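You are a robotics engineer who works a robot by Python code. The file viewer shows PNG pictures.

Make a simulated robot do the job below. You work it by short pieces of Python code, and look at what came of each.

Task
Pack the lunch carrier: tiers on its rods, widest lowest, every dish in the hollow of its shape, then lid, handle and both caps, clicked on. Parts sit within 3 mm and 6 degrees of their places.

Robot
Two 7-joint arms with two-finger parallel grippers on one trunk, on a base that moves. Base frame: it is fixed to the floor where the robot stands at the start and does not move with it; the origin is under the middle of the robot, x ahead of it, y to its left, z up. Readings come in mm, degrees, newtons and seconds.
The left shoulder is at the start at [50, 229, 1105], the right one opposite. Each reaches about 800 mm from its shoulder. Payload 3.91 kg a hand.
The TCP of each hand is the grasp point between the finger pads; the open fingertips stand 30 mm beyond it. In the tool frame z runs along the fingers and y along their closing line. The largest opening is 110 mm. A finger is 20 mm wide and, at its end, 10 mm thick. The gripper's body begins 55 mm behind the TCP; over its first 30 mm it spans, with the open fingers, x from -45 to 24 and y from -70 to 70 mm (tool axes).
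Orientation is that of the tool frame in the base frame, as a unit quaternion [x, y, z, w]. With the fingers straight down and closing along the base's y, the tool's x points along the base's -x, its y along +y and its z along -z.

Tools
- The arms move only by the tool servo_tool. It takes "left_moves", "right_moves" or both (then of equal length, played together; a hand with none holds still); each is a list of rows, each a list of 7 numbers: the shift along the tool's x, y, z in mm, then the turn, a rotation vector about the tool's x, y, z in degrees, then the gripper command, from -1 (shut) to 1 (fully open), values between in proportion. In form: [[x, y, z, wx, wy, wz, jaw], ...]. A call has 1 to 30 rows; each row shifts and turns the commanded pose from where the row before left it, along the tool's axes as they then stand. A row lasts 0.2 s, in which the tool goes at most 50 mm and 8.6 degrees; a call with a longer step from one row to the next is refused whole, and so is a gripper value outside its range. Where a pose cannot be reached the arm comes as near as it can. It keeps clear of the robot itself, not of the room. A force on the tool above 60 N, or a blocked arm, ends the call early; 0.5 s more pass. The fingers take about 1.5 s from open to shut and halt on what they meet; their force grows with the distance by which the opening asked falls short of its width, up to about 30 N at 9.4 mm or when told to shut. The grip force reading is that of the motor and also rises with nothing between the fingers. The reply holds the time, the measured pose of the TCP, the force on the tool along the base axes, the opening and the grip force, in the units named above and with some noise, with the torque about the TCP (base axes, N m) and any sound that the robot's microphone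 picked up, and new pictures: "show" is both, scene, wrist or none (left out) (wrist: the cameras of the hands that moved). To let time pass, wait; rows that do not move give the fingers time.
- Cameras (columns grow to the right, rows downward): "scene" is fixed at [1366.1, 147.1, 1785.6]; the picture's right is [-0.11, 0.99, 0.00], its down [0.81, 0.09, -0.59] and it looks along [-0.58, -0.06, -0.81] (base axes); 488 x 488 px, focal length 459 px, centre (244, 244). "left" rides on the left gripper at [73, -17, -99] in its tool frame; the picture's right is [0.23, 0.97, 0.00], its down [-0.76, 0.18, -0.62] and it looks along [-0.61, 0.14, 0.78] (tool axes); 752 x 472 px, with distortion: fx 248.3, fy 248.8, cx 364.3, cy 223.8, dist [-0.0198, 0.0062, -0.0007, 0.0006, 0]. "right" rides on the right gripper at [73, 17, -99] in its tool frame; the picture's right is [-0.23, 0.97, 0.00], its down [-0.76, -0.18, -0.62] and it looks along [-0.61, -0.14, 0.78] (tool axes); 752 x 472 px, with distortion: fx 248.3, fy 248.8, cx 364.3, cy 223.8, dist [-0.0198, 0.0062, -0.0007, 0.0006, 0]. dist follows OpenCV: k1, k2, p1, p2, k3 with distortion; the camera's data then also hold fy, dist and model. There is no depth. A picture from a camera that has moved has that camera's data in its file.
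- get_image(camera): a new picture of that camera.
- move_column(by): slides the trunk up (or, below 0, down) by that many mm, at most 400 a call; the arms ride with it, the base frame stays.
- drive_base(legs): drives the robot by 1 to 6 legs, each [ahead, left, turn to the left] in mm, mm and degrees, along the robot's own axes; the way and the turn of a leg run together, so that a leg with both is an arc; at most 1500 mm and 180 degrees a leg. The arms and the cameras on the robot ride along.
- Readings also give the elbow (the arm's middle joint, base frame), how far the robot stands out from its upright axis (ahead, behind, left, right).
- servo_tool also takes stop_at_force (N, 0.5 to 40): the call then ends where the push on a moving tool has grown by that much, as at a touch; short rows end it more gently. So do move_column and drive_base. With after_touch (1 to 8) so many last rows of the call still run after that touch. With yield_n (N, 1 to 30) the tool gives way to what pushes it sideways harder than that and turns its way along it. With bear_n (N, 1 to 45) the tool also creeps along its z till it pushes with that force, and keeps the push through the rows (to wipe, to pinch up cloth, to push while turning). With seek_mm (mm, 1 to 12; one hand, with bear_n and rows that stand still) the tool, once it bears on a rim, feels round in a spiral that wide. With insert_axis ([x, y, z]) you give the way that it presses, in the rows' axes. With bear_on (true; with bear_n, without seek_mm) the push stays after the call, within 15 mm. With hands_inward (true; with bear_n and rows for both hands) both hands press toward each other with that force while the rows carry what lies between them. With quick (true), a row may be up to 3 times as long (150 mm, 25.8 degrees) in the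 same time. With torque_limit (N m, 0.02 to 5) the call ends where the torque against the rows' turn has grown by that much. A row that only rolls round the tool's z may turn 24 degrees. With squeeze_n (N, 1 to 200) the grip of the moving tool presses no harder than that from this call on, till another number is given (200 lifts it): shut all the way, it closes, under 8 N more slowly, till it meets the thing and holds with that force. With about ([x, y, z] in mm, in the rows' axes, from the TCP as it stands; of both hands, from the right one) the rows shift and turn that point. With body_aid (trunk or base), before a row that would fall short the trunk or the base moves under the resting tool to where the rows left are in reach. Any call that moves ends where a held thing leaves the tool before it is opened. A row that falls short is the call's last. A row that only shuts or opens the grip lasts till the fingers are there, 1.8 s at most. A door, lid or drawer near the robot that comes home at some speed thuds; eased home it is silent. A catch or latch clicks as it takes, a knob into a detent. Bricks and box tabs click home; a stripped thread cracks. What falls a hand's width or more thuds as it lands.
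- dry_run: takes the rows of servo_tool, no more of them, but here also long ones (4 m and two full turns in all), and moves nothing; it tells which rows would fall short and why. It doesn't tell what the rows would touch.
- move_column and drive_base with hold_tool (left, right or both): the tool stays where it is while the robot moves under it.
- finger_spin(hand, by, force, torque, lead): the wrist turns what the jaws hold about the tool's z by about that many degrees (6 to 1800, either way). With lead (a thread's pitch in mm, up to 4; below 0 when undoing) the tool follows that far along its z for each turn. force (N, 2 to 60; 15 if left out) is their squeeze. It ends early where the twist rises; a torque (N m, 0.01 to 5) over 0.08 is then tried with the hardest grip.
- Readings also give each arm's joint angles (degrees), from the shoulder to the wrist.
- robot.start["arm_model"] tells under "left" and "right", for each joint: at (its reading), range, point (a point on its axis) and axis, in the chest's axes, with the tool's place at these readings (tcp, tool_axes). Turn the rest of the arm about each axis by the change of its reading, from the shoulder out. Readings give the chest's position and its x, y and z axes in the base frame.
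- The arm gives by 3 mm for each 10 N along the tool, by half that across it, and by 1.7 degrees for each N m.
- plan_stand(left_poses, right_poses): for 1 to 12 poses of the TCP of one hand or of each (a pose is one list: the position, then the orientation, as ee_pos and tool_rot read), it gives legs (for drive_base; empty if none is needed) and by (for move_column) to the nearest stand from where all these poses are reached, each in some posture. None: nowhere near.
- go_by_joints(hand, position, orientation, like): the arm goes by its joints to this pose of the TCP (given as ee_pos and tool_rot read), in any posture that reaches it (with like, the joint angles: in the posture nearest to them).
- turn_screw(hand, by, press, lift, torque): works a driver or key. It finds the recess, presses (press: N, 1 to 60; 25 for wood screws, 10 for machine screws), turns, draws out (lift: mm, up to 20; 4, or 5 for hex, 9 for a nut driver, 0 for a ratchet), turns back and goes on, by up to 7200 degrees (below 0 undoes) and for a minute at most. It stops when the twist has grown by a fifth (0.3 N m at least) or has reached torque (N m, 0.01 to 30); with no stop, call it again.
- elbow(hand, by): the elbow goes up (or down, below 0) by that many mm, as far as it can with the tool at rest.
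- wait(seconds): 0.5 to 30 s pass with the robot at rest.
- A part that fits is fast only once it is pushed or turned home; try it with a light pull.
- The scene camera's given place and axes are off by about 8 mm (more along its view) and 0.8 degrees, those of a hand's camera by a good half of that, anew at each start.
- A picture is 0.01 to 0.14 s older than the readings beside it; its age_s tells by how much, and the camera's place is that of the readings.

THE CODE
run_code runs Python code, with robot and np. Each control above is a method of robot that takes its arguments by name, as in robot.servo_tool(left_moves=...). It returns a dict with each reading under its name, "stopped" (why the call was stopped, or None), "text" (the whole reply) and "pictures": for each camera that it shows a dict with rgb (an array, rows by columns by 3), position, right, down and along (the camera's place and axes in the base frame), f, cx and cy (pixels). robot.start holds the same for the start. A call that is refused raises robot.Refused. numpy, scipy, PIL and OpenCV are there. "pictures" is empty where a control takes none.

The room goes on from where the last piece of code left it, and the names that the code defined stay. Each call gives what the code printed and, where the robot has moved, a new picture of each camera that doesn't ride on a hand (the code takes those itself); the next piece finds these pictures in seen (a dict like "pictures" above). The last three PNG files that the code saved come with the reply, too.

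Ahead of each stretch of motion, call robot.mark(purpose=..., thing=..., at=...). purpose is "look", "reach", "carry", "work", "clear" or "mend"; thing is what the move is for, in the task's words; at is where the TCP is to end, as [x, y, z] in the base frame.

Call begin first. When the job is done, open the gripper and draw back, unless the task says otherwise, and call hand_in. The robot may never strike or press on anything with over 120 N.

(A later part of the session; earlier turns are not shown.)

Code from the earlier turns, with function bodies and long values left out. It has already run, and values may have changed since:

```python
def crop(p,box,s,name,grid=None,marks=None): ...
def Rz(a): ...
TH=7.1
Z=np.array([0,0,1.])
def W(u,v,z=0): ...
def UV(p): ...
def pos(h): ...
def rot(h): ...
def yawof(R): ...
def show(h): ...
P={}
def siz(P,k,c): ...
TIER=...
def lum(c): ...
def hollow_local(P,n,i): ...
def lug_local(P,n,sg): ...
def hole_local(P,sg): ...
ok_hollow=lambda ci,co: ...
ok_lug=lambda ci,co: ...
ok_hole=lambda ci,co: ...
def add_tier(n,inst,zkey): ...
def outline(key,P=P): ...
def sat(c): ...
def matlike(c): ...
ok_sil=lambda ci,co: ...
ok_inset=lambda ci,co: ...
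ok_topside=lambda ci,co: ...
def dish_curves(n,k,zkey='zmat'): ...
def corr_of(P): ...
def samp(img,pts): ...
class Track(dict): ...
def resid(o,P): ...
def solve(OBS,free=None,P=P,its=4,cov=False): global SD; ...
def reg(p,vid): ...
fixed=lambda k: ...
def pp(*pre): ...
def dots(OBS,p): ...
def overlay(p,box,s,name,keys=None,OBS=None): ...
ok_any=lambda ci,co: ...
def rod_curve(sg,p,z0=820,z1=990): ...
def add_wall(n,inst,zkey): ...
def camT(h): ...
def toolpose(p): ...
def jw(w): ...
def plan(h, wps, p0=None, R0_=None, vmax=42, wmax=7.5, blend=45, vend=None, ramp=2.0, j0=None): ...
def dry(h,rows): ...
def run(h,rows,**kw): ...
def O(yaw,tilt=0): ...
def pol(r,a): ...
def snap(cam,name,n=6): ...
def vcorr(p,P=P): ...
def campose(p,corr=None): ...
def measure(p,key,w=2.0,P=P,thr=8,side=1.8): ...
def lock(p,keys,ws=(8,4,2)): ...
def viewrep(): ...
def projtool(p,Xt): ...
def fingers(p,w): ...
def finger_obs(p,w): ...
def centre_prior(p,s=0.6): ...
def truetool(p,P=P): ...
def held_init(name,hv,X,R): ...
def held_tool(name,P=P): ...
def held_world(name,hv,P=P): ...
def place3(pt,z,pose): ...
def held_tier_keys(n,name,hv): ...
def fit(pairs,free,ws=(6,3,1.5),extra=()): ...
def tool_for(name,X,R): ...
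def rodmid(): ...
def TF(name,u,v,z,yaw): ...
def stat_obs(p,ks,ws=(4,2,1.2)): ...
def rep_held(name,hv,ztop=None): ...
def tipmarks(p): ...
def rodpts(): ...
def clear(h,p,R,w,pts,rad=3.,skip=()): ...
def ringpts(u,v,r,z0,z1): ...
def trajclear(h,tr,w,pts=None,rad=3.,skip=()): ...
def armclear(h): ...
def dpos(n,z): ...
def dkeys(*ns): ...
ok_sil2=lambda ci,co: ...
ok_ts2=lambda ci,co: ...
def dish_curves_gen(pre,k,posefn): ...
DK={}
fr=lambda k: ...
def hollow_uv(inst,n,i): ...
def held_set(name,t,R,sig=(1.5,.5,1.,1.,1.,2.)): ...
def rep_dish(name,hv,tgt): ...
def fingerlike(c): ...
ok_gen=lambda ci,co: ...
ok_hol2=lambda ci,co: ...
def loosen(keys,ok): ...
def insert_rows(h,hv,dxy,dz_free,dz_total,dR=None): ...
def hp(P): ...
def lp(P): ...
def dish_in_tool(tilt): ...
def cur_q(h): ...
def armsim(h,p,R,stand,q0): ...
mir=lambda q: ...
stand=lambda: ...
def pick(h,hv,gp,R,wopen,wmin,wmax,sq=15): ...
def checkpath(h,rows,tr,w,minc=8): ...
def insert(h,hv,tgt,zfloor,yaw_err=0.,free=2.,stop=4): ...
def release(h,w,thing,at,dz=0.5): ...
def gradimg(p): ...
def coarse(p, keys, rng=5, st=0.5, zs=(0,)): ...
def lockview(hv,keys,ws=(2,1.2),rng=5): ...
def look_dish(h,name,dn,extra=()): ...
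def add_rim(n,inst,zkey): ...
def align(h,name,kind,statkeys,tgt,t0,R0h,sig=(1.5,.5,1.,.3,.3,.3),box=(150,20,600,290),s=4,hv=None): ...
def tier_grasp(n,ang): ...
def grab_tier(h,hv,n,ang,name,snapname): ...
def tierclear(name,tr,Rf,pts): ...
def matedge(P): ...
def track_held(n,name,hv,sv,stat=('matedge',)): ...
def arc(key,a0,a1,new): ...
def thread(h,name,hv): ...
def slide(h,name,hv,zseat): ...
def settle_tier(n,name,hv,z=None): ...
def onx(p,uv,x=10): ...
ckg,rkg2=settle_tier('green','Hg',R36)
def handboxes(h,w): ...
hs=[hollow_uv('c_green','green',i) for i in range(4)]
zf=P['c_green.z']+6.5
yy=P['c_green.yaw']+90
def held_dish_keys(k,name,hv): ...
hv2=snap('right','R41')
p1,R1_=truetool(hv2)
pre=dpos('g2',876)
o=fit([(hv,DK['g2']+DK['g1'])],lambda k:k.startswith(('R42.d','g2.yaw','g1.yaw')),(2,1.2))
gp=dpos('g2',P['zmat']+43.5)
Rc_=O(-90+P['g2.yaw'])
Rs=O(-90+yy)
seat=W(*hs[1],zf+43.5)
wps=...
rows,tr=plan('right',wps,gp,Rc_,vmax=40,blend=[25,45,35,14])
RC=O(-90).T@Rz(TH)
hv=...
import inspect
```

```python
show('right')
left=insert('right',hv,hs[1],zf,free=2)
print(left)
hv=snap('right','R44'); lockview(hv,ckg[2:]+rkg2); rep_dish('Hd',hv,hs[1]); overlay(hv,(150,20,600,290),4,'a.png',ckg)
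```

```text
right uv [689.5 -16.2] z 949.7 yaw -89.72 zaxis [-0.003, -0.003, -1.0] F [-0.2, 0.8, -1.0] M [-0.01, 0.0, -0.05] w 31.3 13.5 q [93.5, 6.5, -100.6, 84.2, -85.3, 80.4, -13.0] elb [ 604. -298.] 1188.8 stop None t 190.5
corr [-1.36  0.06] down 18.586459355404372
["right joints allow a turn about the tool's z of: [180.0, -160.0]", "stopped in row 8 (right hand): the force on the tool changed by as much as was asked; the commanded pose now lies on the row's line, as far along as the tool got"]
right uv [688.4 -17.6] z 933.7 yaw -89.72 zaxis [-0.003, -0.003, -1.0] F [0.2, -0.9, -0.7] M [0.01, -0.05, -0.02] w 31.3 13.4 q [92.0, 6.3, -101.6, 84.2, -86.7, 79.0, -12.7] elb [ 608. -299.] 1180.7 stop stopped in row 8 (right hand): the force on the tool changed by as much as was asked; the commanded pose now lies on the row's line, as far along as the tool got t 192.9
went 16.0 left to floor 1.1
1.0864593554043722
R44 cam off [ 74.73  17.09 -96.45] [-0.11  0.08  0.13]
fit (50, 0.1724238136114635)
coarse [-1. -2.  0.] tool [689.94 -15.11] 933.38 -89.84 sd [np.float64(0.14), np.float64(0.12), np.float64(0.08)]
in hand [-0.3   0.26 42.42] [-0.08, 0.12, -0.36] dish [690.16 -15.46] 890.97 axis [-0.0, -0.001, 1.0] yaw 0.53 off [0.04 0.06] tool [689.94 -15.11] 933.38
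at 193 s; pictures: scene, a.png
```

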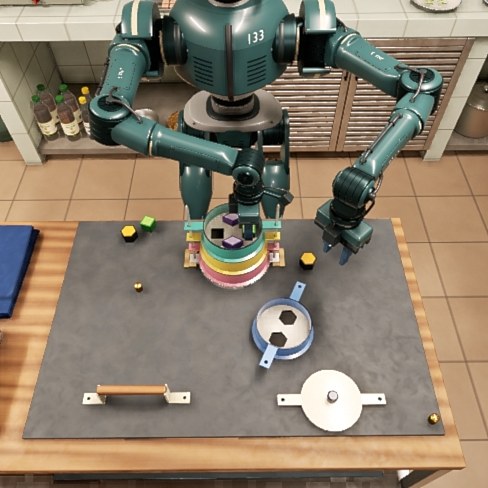

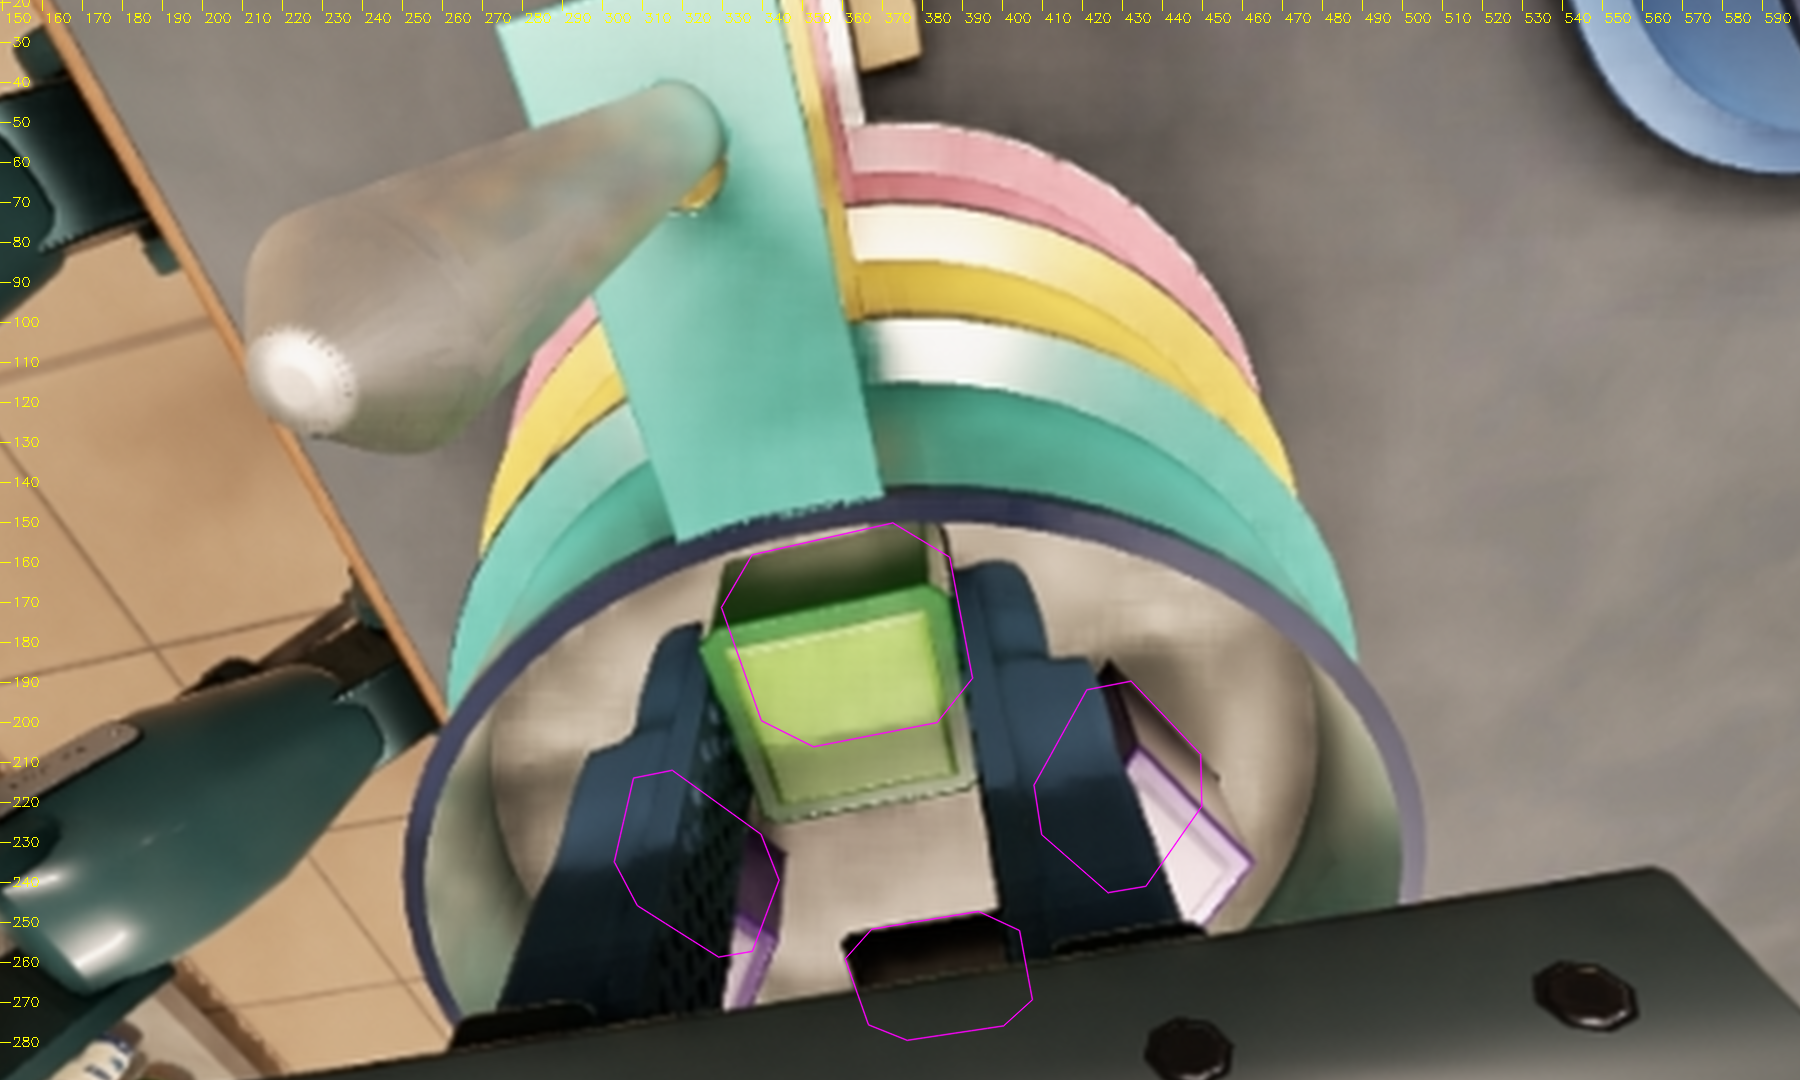

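```python
import linecache
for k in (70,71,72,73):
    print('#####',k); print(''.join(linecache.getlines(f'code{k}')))
pp('g1','g2','hexR','hexL','hex.','blue')
print(DK.keys(), TIER)
```

```text
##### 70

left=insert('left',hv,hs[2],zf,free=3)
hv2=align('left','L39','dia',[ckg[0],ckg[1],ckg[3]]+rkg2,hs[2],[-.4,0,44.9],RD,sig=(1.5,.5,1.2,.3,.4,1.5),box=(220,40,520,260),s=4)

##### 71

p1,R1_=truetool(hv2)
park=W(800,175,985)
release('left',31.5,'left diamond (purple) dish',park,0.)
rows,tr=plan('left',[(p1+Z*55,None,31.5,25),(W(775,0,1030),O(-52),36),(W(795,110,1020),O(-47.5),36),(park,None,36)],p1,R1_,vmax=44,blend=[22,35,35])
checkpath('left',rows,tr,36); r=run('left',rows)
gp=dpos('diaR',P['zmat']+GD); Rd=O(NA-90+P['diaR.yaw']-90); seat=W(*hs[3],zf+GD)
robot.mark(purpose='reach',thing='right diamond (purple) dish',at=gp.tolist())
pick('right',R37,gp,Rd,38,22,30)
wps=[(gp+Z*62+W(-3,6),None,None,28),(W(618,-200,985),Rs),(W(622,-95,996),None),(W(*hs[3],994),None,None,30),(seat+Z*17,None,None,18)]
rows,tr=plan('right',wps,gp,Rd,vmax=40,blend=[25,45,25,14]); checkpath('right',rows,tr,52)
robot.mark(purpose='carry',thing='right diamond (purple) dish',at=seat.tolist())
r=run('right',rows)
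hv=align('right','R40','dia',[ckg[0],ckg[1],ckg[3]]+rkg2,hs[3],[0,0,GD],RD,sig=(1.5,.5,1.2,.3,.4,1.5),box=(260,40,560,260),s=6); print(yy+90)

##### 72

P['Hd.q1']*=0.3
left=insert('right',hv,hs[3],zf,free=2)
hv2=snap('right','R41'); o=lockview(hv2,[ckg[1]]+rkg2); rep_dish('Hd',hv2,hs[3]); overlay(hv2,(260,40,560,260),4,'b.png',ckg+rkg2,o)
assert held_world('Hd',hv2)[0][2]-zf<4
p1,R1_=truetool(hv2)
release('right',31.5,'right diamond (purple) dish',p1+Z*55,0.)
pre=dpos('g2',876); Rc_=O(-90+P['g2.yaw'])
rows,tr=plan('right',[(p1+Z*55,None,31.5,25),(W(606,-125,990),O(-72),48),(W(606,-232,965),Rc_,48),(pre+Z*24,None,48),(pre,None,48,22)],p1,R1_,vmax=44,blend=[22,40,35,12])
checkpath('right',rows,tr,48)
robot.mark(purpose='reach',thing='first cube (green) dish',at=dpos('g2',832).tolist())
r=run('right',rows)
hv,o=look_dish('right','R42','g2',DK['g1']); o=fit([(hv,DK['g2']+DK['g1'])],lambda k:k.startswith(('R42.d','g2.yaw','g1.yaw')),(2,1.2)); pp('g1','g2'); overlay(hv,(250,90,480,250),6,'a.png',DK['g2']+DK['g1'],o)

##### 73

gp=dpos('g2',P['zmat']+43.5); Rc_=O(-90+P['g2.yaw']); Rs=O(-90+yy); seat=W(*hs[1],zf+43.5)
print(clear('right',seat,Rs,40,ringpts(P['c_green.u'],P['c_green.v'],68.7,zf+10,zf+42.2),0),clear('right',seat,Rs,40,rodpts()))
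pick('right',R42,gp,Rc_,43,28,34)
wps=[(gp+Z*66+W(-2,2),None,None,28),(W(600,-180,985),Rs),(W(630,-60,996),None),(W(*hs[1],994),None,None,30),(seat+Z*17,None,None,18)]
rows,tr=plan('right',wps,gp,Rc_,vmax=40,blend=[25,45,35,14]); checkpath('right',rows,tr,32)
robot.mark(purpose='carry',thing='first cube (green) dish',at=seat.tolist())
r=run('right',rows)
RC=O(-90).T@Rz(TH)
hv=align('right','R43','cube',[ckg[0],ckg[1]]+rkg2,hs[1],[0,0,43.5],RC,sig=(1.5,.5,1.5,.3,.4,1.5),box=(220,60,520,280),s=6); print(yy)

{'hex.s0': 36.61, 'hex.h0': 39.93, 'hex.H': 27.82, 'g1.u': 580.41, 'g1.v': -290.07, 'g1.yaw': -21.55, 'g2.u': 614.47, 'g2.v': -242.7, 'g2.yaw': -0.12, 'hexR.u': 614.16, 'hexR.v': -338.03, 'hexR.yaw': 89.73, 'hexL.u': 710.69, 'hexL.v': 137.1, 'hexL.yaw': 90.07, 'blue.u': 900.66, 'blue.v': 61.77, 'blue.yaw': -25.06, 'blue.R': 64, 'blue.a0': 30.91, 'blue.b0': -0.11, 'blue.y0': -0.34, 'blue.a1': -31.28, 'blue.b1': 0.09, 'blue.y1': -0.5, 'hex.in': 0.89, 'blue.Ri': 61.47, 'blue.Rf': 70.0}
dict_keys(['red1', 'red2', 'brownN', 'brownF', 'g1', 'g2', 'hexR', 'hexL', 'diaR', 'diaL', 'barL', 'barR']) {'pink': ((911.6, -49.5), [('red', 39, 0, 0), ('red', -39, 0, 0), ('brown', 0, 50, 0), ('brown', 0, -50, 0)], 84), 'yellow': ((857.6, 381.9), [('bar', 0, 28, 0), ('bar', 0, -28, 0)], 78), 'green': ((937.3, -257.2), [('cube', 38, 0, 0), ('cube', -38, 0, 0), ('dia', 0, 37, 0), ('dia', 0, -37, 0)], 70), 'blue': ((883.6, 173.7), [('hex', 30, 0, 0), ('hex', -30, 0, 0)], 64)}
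at 193 s; pictures: none, as the robot has not moved
```

```python
p1,R1_=truetool(hv)
pre=dpos('g1',876); Rc_=O(-90+P['g1.yaw'])
rows,tr=plan('right',[(p1+Z*55,None,39,25),(W(622,-62,998),None,46),(W(590,-180,985),O(-100),46),(W(581,-280,945),Rc_,46),(pre+Z*20,None,46),(pre,None,46,22)],p1,R1_,vmax=44,blend=[22,35,45,30,10],j0=jw(39))
checkpath('right',rows,tr,46)
release('right',39,'first cube (green) dish',p1+Z*55,0.)
robot.mark(purpose='reach',thing='second cube (green) dish',at=dpos('g1',832.6).tolist())
r=run('right',rows)
hv,o=look_dish('right','R45','g1',DK['hexR']); o=fit([(hv,DK['g1']+DK['hexR'])],lambda k:k.startswith(('R45.d','g1.yaw','hexR.yaw')),(2,1.2)); pp('g1','hexR'); overlay(hv,(250,90,520,290),6,'a.png',DK['g1']+DK['hexR'],o)
```

```text
13 every row is in reach (24.5, 'cam', [690.0, -15.0], 940)
arm clr [189, 104] [  89.   61. -113.  128. -105.   72.    1.]
["right joints allow a turn about the tool's z of: [180.0, -160.0]"]
right uv [687.7 -16.1] z 933.0 yaw -89.72 zaxis [-0.003, -0.003, -1.0] F [-0.8, -0.1, 0.7] M [0.02, 0.01, -0.03] w 39.3 0.1 q [92.0, 6.4, -101.6, 84.4, -86.7, 79.0, -12.4] elb [ 608. -299.] 1180.7 stop None t 193.4
["right joints allow a turn about the tool's z of: [170.0, -170.0]"]
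right uv [ 580.3 -292.5] z 876.4 yaw -111.07 zaxis [-0.001, -0.006, -1.0] F [1.3, 0.3, 1.0] M [-0.01, 0.01, -0.01] w 46.1 0.1 q [88.3, 61.7, -112.1, 127.8, -105.7, 72.3, 0.2] elb [ 463. -552.] 1162.4 stop None t 196.4
R45 cam off [ 75.13  15.97 -97.61] [0.1  0.14 0.13]
fit (92, 0.19565768398669678)
coarse [ 0.  -0.5  1. ] tool [ 580.6  -290.84] 876.16 -111.2 sd [np.float64(0.16), np.float64(0.16), np.float64(0.18)]
fit (92, 0.18848203236804717)
{'g1.u': 580.41, 'g1.v': -290.07, 'g1.yaw': -21.68, 'hexR.u': 614.16, 'hexR.v': -338.03, 'hexR.yaw': 90.14}
at 196 s; pictures: scene, a.png
```

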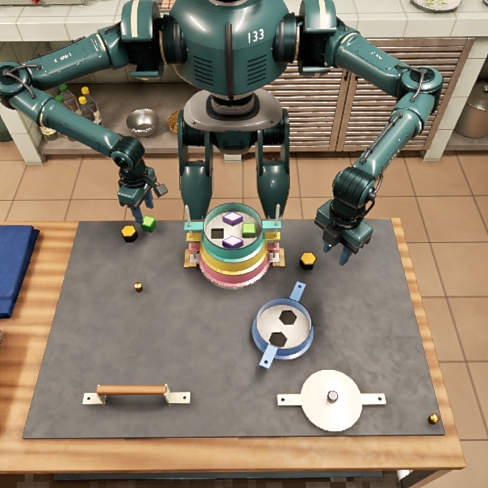

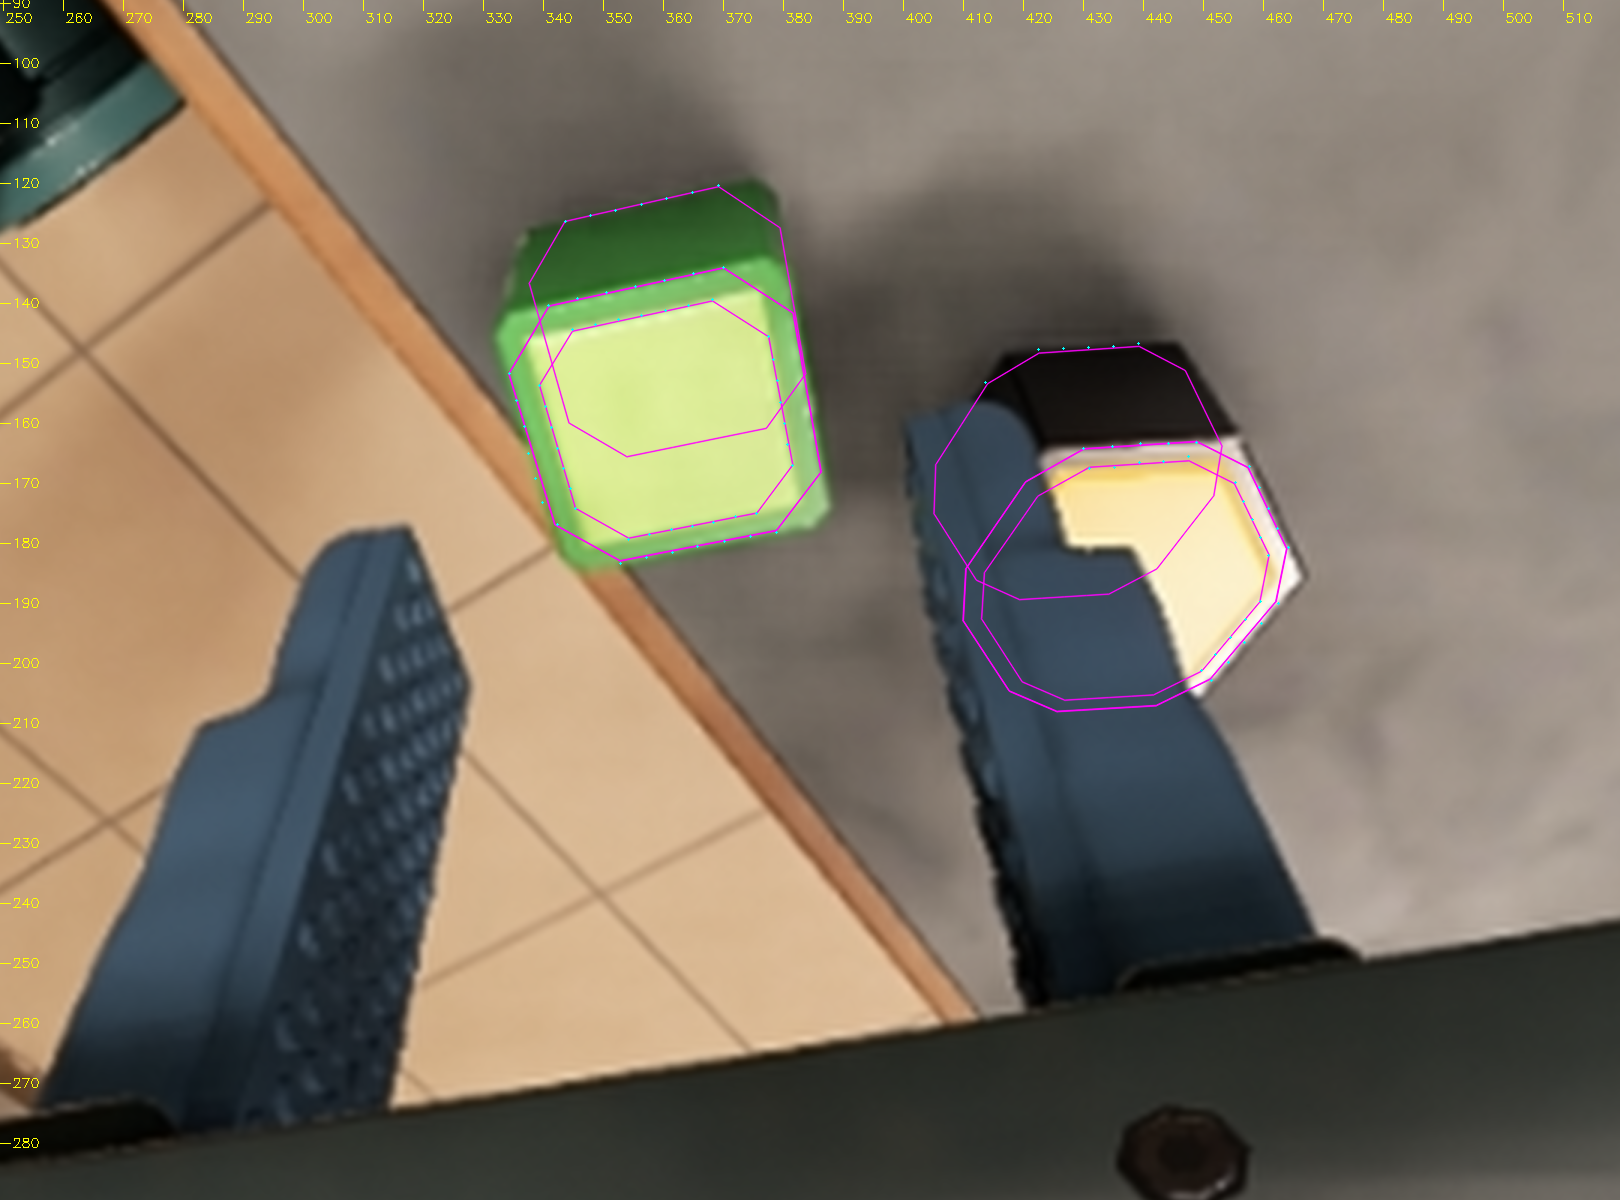

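```python
gp=dpos('g1',P['zmat']+43.5); Rc_=O(-90+P['g1.yaw']); Rs=O(-90+yy); seat=W(*hs[0],zf+43.5)
print(clear('right',seat,Rs,40,ringpts(P['c_green.u'],P['c_green.v'],68.7,zf+10,zf+42.2),0),clear('right',seat,Rs,40,rodpts()))
wps=[(gp+Z*66+W(0,2),None,None,28),(W(590,-190,985),Rs),(W(612,-96,996),None),(W(*hs[0],994),None,None,30),(seat+Z*17,None,None,18)]
rows,tr=plan('right',wps,gp,Rc_,vmax=40,blend=[25,45,30,14],j0=-1); checkpath('right',rows,tr,32)
pick('right',R45,gp,Rc_,42,28,34)
rows,tr=plan('right',wps,gp,Rc_,vmax=40,blend=[25,45,30,14])
robot.mark(purpose='carry',thing='second cube (green) dish',at=seat.tolist())
r=run('right',rows)
hv=align('right','R46','cube',[ckg[0],ckg[1]]+rkg2,hs[0],[0,0,43.5],RC,sig=(1.5,.5,1.5,.3,.4,1.5),box=(220,20,540,280),s=5); print(yy)
```

```text
(9.5, 'f+') (15.8, 'back')
15 every row is in reach (15.8, 'back', 'end')
arm clr [245, 108] [  94.   20. -101.   95.  -87.   80.  -16.]
pick clr (72.1, 'cam', [581.0, -291.0], 873)
["right joints allow a turn about the tool's z of: [170.0, -180.0]"]
right uv [ 579.2 -291.8] z 831.5 yaw -112.21 zaxis [-0.001, 0.002, -1.0] F [-0.7, 0.6, 0.5] M [0.02, 0.01, 0.02] w 31.3 13.9 q [82.3, 59.5, -113.8, 124.0, -111.4, 67.5, 2.0] elb [ 469. -545.] 1146.2 stop None t 198.6
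["right joints allow a turn about the tool's z of: [190.0, -150.0]"]
right uv [691.2 -92.7] z 950.6 yaw -89.56 zaxis [-0.002, 0.001, -1.0] F [-0.1, -0.2, -0.4] M [0.01, -0.02, 0.01] w 31.3 13.7 q [94.1, 20.2, -100.8, 95.3, -87.0, 80.3, -15.7] elb [ 595. -374.] 1189.2 stop None t 201.9
R46 cam off [ 74.7   16.6  -98.01] [-0.25 -0.02 -0.09]
fit (69, 0.15713145948641444)
coarse [-0.5 -1.  -1. ] tool [691.88 -91.53] 951.1 -89.46 sd [np.float64(0.13), np.float64(0.14), np.float64(0.07)]
fit (55, 0.41407584075736203)
in hand [ 0.19  0.29 43.85] [-0.02, 0.05, -0.49] dish [692.3  -91.29] 907.25 axis [-0.003, -0.002, 1.0] yaw 1.03 off [1.4  0.18] tool [691.88 -91.53] 951.1
0.6064026741741344
at 202 s; pictures: scene, a.png
```

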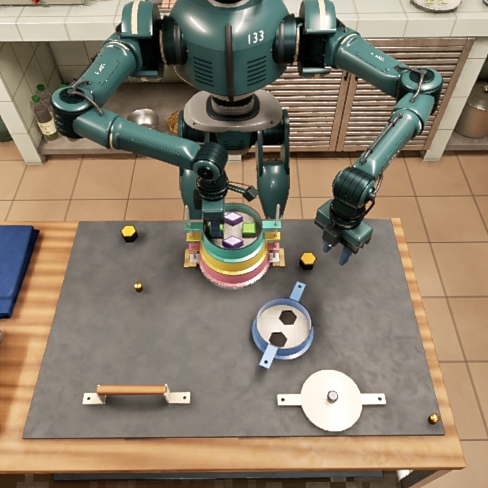

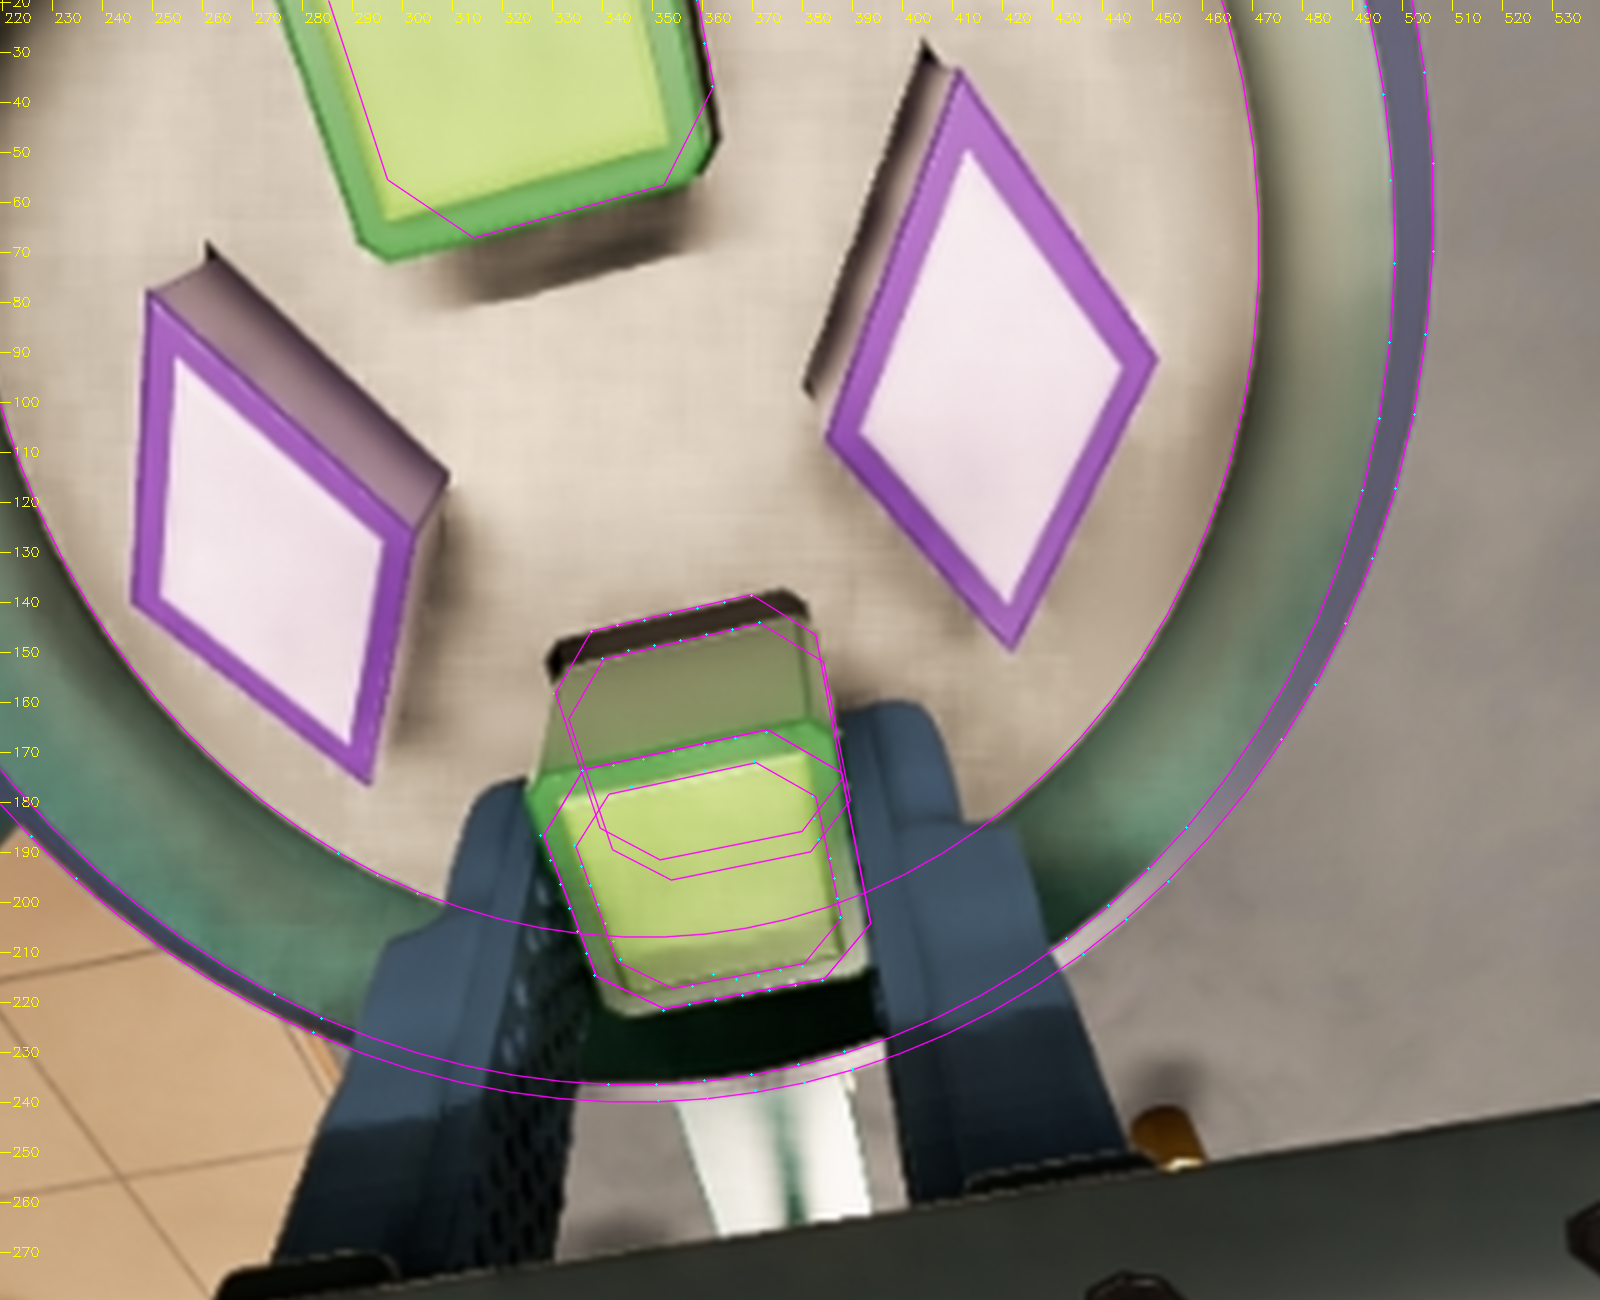

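```python
left=insert('right',hv,hs[0],zf,free=2)
hv=snap('right','R47'); lockview(hv,rkg2); rep_dish('Hd',hv,hs[0]); overlay(hv,(200,0,560,280),4,'a.png',rkg2)
```

```text
corr [-1.36 -0.16] down 18.983145250768416
["right joints allow a turn about the tool's z of: [190.0, -150.0]", "stopped in row 8 (right hand): the force on the tool changed by as much as was asked; the commanded pose now lies on the row's line, as far along as the tool got"]
right uv [689.3 -93.3] z 934.5 yaw -89.56 zaxis [-0.002, 0.001, -1.0] F [-0.9, -0.9, 0.5] M [-0.03, -0.01, -0.04] w 31.3 13.0 q [92.6, 20.2, -101.7, 95.4, -88.6, 78.9, -15.3] elb [ 594. -373.] 1183.7 stop stopped in row 8 (right hand): the force on the tool changed by as much as was asked; the commanded pose now lies on the row's line, as far along as the tool got t 204.2
went 16.1 left to floor 1.4
R47 cam off [ 74.1   16.52 -97.41] [-0.02 -0.05  0.07]
fit (57, 0.2041996361042598)
coarse [-1. -1. -1.] tool [690.26 -92.38] 935.18 -89.62 sd [np.float64(0.13), np.float64(0.13), np.float64(0.07)]
in hand [ 0.19  0.29 43.85] [-0.02, 0.05, -0.49] dish [690.51 -92.17] 891.33 axis [0.001, -0.001, 1.0] yaw 0.86 off [-0.39 -0.7 ] tool [690.26 -92.38] 935.18
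at 204 s; pictures: scene, a.png
```

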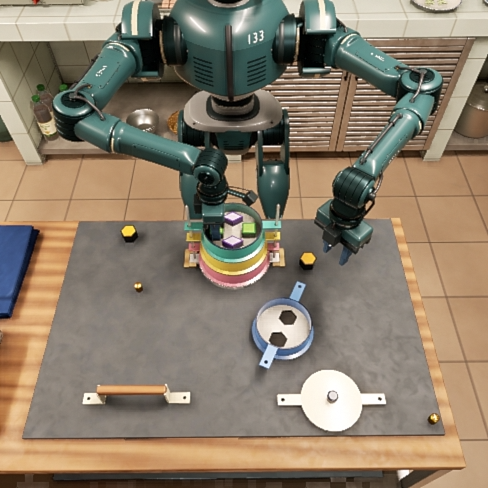

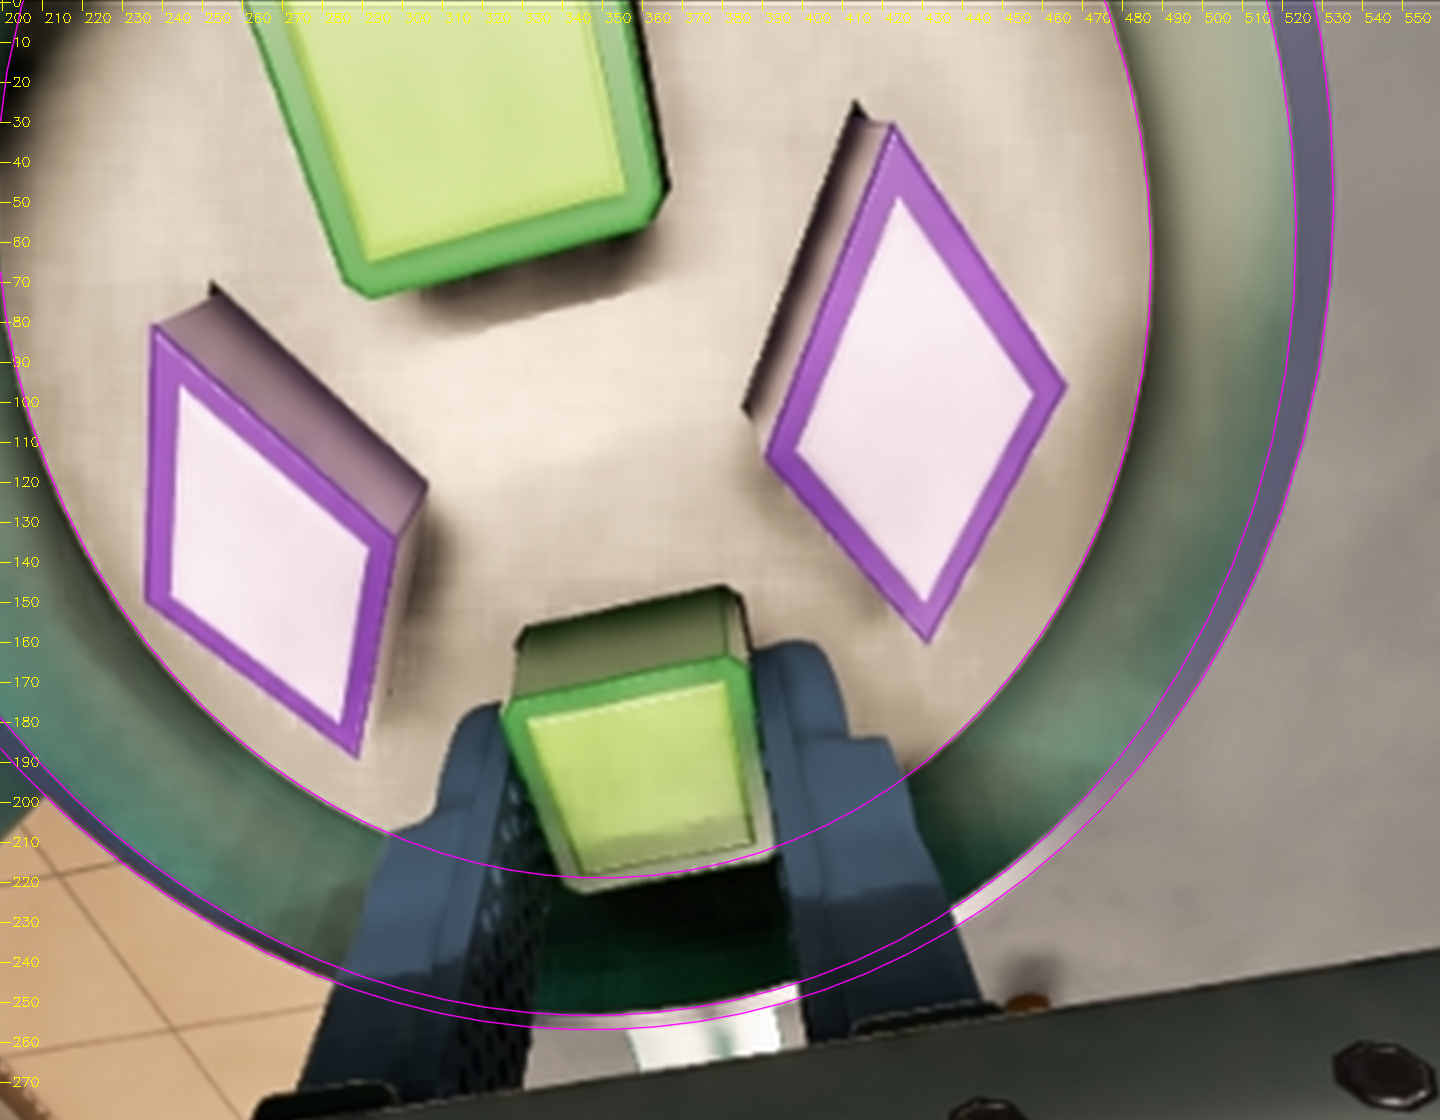

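```python
p1,R1_=truetool(hv)
pre=dpos('hexR',876); Rc_=O(-90)
rows,tr=plan('right',[(p1+Z*55,None,39,25),(W(612,-96,998),None,52),(W(594,-200,985),Rc_,52),(W(612,-330,945),Rc_,52),(pre+Z*20,None,52),(pre,None,52,22)],p1,R1_,vmax=44,blend=[22,35,45,30,10],j0=jw(39))
checkpath('right',rows,tr,52)
release('right',39,'second cube (green) dish',p1+Z*55,0.)
robot.mark(purpose='reach',thing='right hexagon (black/orange) dish',at=dpos('hexR',832.6).tolist())
r=run('right',rows)
hv,o=look_dish('right','R48','hexR'); o=fit([(hv,DK['hexR'])],lambda k:k.startswith(('R48.d','hexR.yaw','hex.')),(2,1.2)); pp('hex'); overlay(hv,(250,90,520,290),6,'a.png',DK['hexR'],o)
sv=snap('scene','S48'); crop(sv,(170,190,300,300),8,'b.png',10)
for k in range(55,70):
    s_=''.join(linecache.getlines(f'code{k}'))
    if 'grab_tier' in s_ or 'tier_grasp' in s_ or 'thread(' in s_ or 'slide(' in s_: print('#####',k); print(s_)
```

```text
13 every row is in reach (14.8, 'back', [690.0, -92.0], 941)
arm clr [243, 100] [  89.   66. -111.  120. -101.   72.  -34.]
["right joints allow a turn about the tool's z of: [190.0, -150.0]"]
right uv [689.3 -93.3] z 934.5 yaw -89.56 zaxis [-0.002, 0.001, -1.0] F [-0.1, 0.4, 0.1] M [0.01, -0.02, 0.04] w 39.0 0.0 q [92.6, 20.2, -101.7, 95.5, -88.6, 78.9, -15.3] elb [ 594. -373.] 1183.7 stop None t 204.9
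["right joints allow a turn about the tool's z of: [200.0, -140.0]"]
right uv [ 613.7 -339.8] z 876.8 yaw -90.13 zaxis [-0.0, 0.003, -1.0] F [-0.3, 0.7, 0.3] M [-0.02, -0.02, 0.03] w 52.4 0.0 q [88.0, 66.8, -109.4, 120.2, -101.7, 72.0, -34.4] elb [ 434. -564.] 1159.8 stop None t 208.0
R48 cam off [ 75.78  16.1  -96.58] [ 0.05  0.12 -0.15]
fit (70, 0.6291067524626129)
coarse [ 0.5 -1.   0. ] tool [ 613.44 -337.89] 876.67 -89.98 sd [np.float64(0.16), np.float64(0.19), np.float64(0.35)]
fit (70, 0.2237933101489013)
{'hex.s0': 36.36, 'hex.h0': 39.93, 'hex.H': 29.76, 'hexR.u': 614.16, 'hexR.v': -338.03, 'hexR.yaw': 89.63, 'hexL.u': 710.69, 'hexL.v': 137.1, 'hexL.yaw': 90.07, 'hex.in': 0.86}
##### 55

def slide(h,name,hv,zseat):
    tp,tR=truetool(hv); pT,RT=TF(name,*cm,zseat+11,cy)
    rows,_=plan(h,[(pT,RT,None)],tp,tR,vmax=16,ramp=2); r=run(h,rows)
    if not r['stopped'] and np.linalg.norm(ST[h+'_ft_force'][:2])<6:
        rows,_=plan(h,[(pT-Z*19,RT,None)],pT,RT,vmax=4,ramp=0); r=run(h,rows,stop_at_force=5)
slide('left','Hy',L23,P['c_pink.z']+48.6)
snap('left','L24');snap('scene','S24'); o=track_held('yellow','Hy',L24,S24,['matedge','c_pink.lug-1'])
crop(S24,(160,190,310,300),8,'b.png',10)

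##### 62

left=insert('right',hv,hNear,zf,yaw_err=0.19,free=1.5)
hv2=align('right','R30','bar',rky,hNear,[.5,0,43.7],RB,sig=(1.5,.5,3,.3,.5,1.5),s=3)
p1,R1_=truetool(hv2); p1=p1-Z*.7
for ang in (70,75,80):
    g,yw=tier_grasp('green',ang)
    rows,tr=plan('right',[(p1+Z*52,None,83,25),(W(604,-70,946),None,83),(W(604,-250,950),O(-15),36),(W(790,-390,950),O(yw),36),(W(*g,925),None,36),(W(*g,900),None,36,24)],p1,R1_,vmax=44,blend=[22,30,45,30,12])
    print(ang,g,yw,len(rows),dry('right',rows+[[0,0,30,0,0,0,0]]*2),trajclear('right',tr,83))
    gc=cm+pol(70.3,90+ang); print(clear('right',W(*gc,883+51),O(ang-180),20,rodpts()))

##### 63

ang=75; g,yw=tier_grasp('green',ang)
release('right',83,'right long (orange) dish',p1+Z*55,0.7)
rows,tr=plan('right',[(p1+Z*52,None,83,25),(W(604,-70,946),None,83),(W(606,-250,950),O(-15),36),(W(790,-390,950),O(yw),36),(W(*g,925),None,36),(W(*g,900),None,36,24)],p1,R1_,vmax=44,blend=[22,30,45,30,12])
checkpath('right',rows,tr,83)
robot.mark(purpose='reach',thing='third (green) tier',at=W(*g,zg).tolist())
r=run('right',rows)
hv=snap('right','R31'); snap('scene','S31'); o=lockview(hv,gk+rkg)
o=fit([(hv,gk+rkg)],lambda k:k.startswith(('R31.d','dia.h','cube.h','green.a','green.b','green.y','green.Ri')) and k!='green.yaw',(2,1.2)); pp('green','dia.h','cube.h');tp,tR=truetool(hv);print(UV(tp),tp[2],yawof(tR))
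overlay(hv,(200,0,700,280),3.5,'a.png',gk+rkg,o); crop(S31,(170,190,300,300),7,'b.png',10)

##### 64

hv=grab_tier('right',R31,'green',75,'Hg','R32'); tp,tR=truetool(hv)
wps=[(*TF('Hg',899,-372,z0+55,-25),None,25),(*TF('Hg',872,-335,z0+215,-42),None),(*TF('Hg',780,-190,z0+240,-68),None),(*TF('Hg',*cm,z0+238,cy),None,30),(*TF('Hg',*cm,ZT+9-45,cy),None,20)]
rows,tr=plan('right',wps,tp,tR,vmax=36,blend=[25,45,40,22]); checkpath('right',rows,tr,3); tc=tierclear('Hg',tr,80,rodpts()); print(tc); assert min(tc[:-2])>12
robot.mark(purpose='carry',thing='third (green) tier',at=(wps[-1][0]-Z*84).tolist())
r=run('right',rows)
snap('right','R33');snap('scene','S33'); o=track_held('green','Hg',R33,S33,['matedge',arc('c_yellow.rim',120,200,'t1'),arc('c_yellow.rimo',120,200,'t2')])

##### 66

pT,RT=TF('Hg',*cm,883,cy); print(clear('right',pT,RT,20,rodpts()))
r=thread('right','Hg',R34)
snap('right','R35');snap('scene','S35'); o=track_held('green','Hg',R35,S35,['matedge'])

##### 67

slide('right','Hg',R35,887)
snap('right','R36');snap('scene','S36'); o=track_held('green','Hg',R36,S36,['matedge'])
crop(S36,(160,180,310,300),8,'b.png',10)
at 208 s; pictures: scene, a.png, b.png
```

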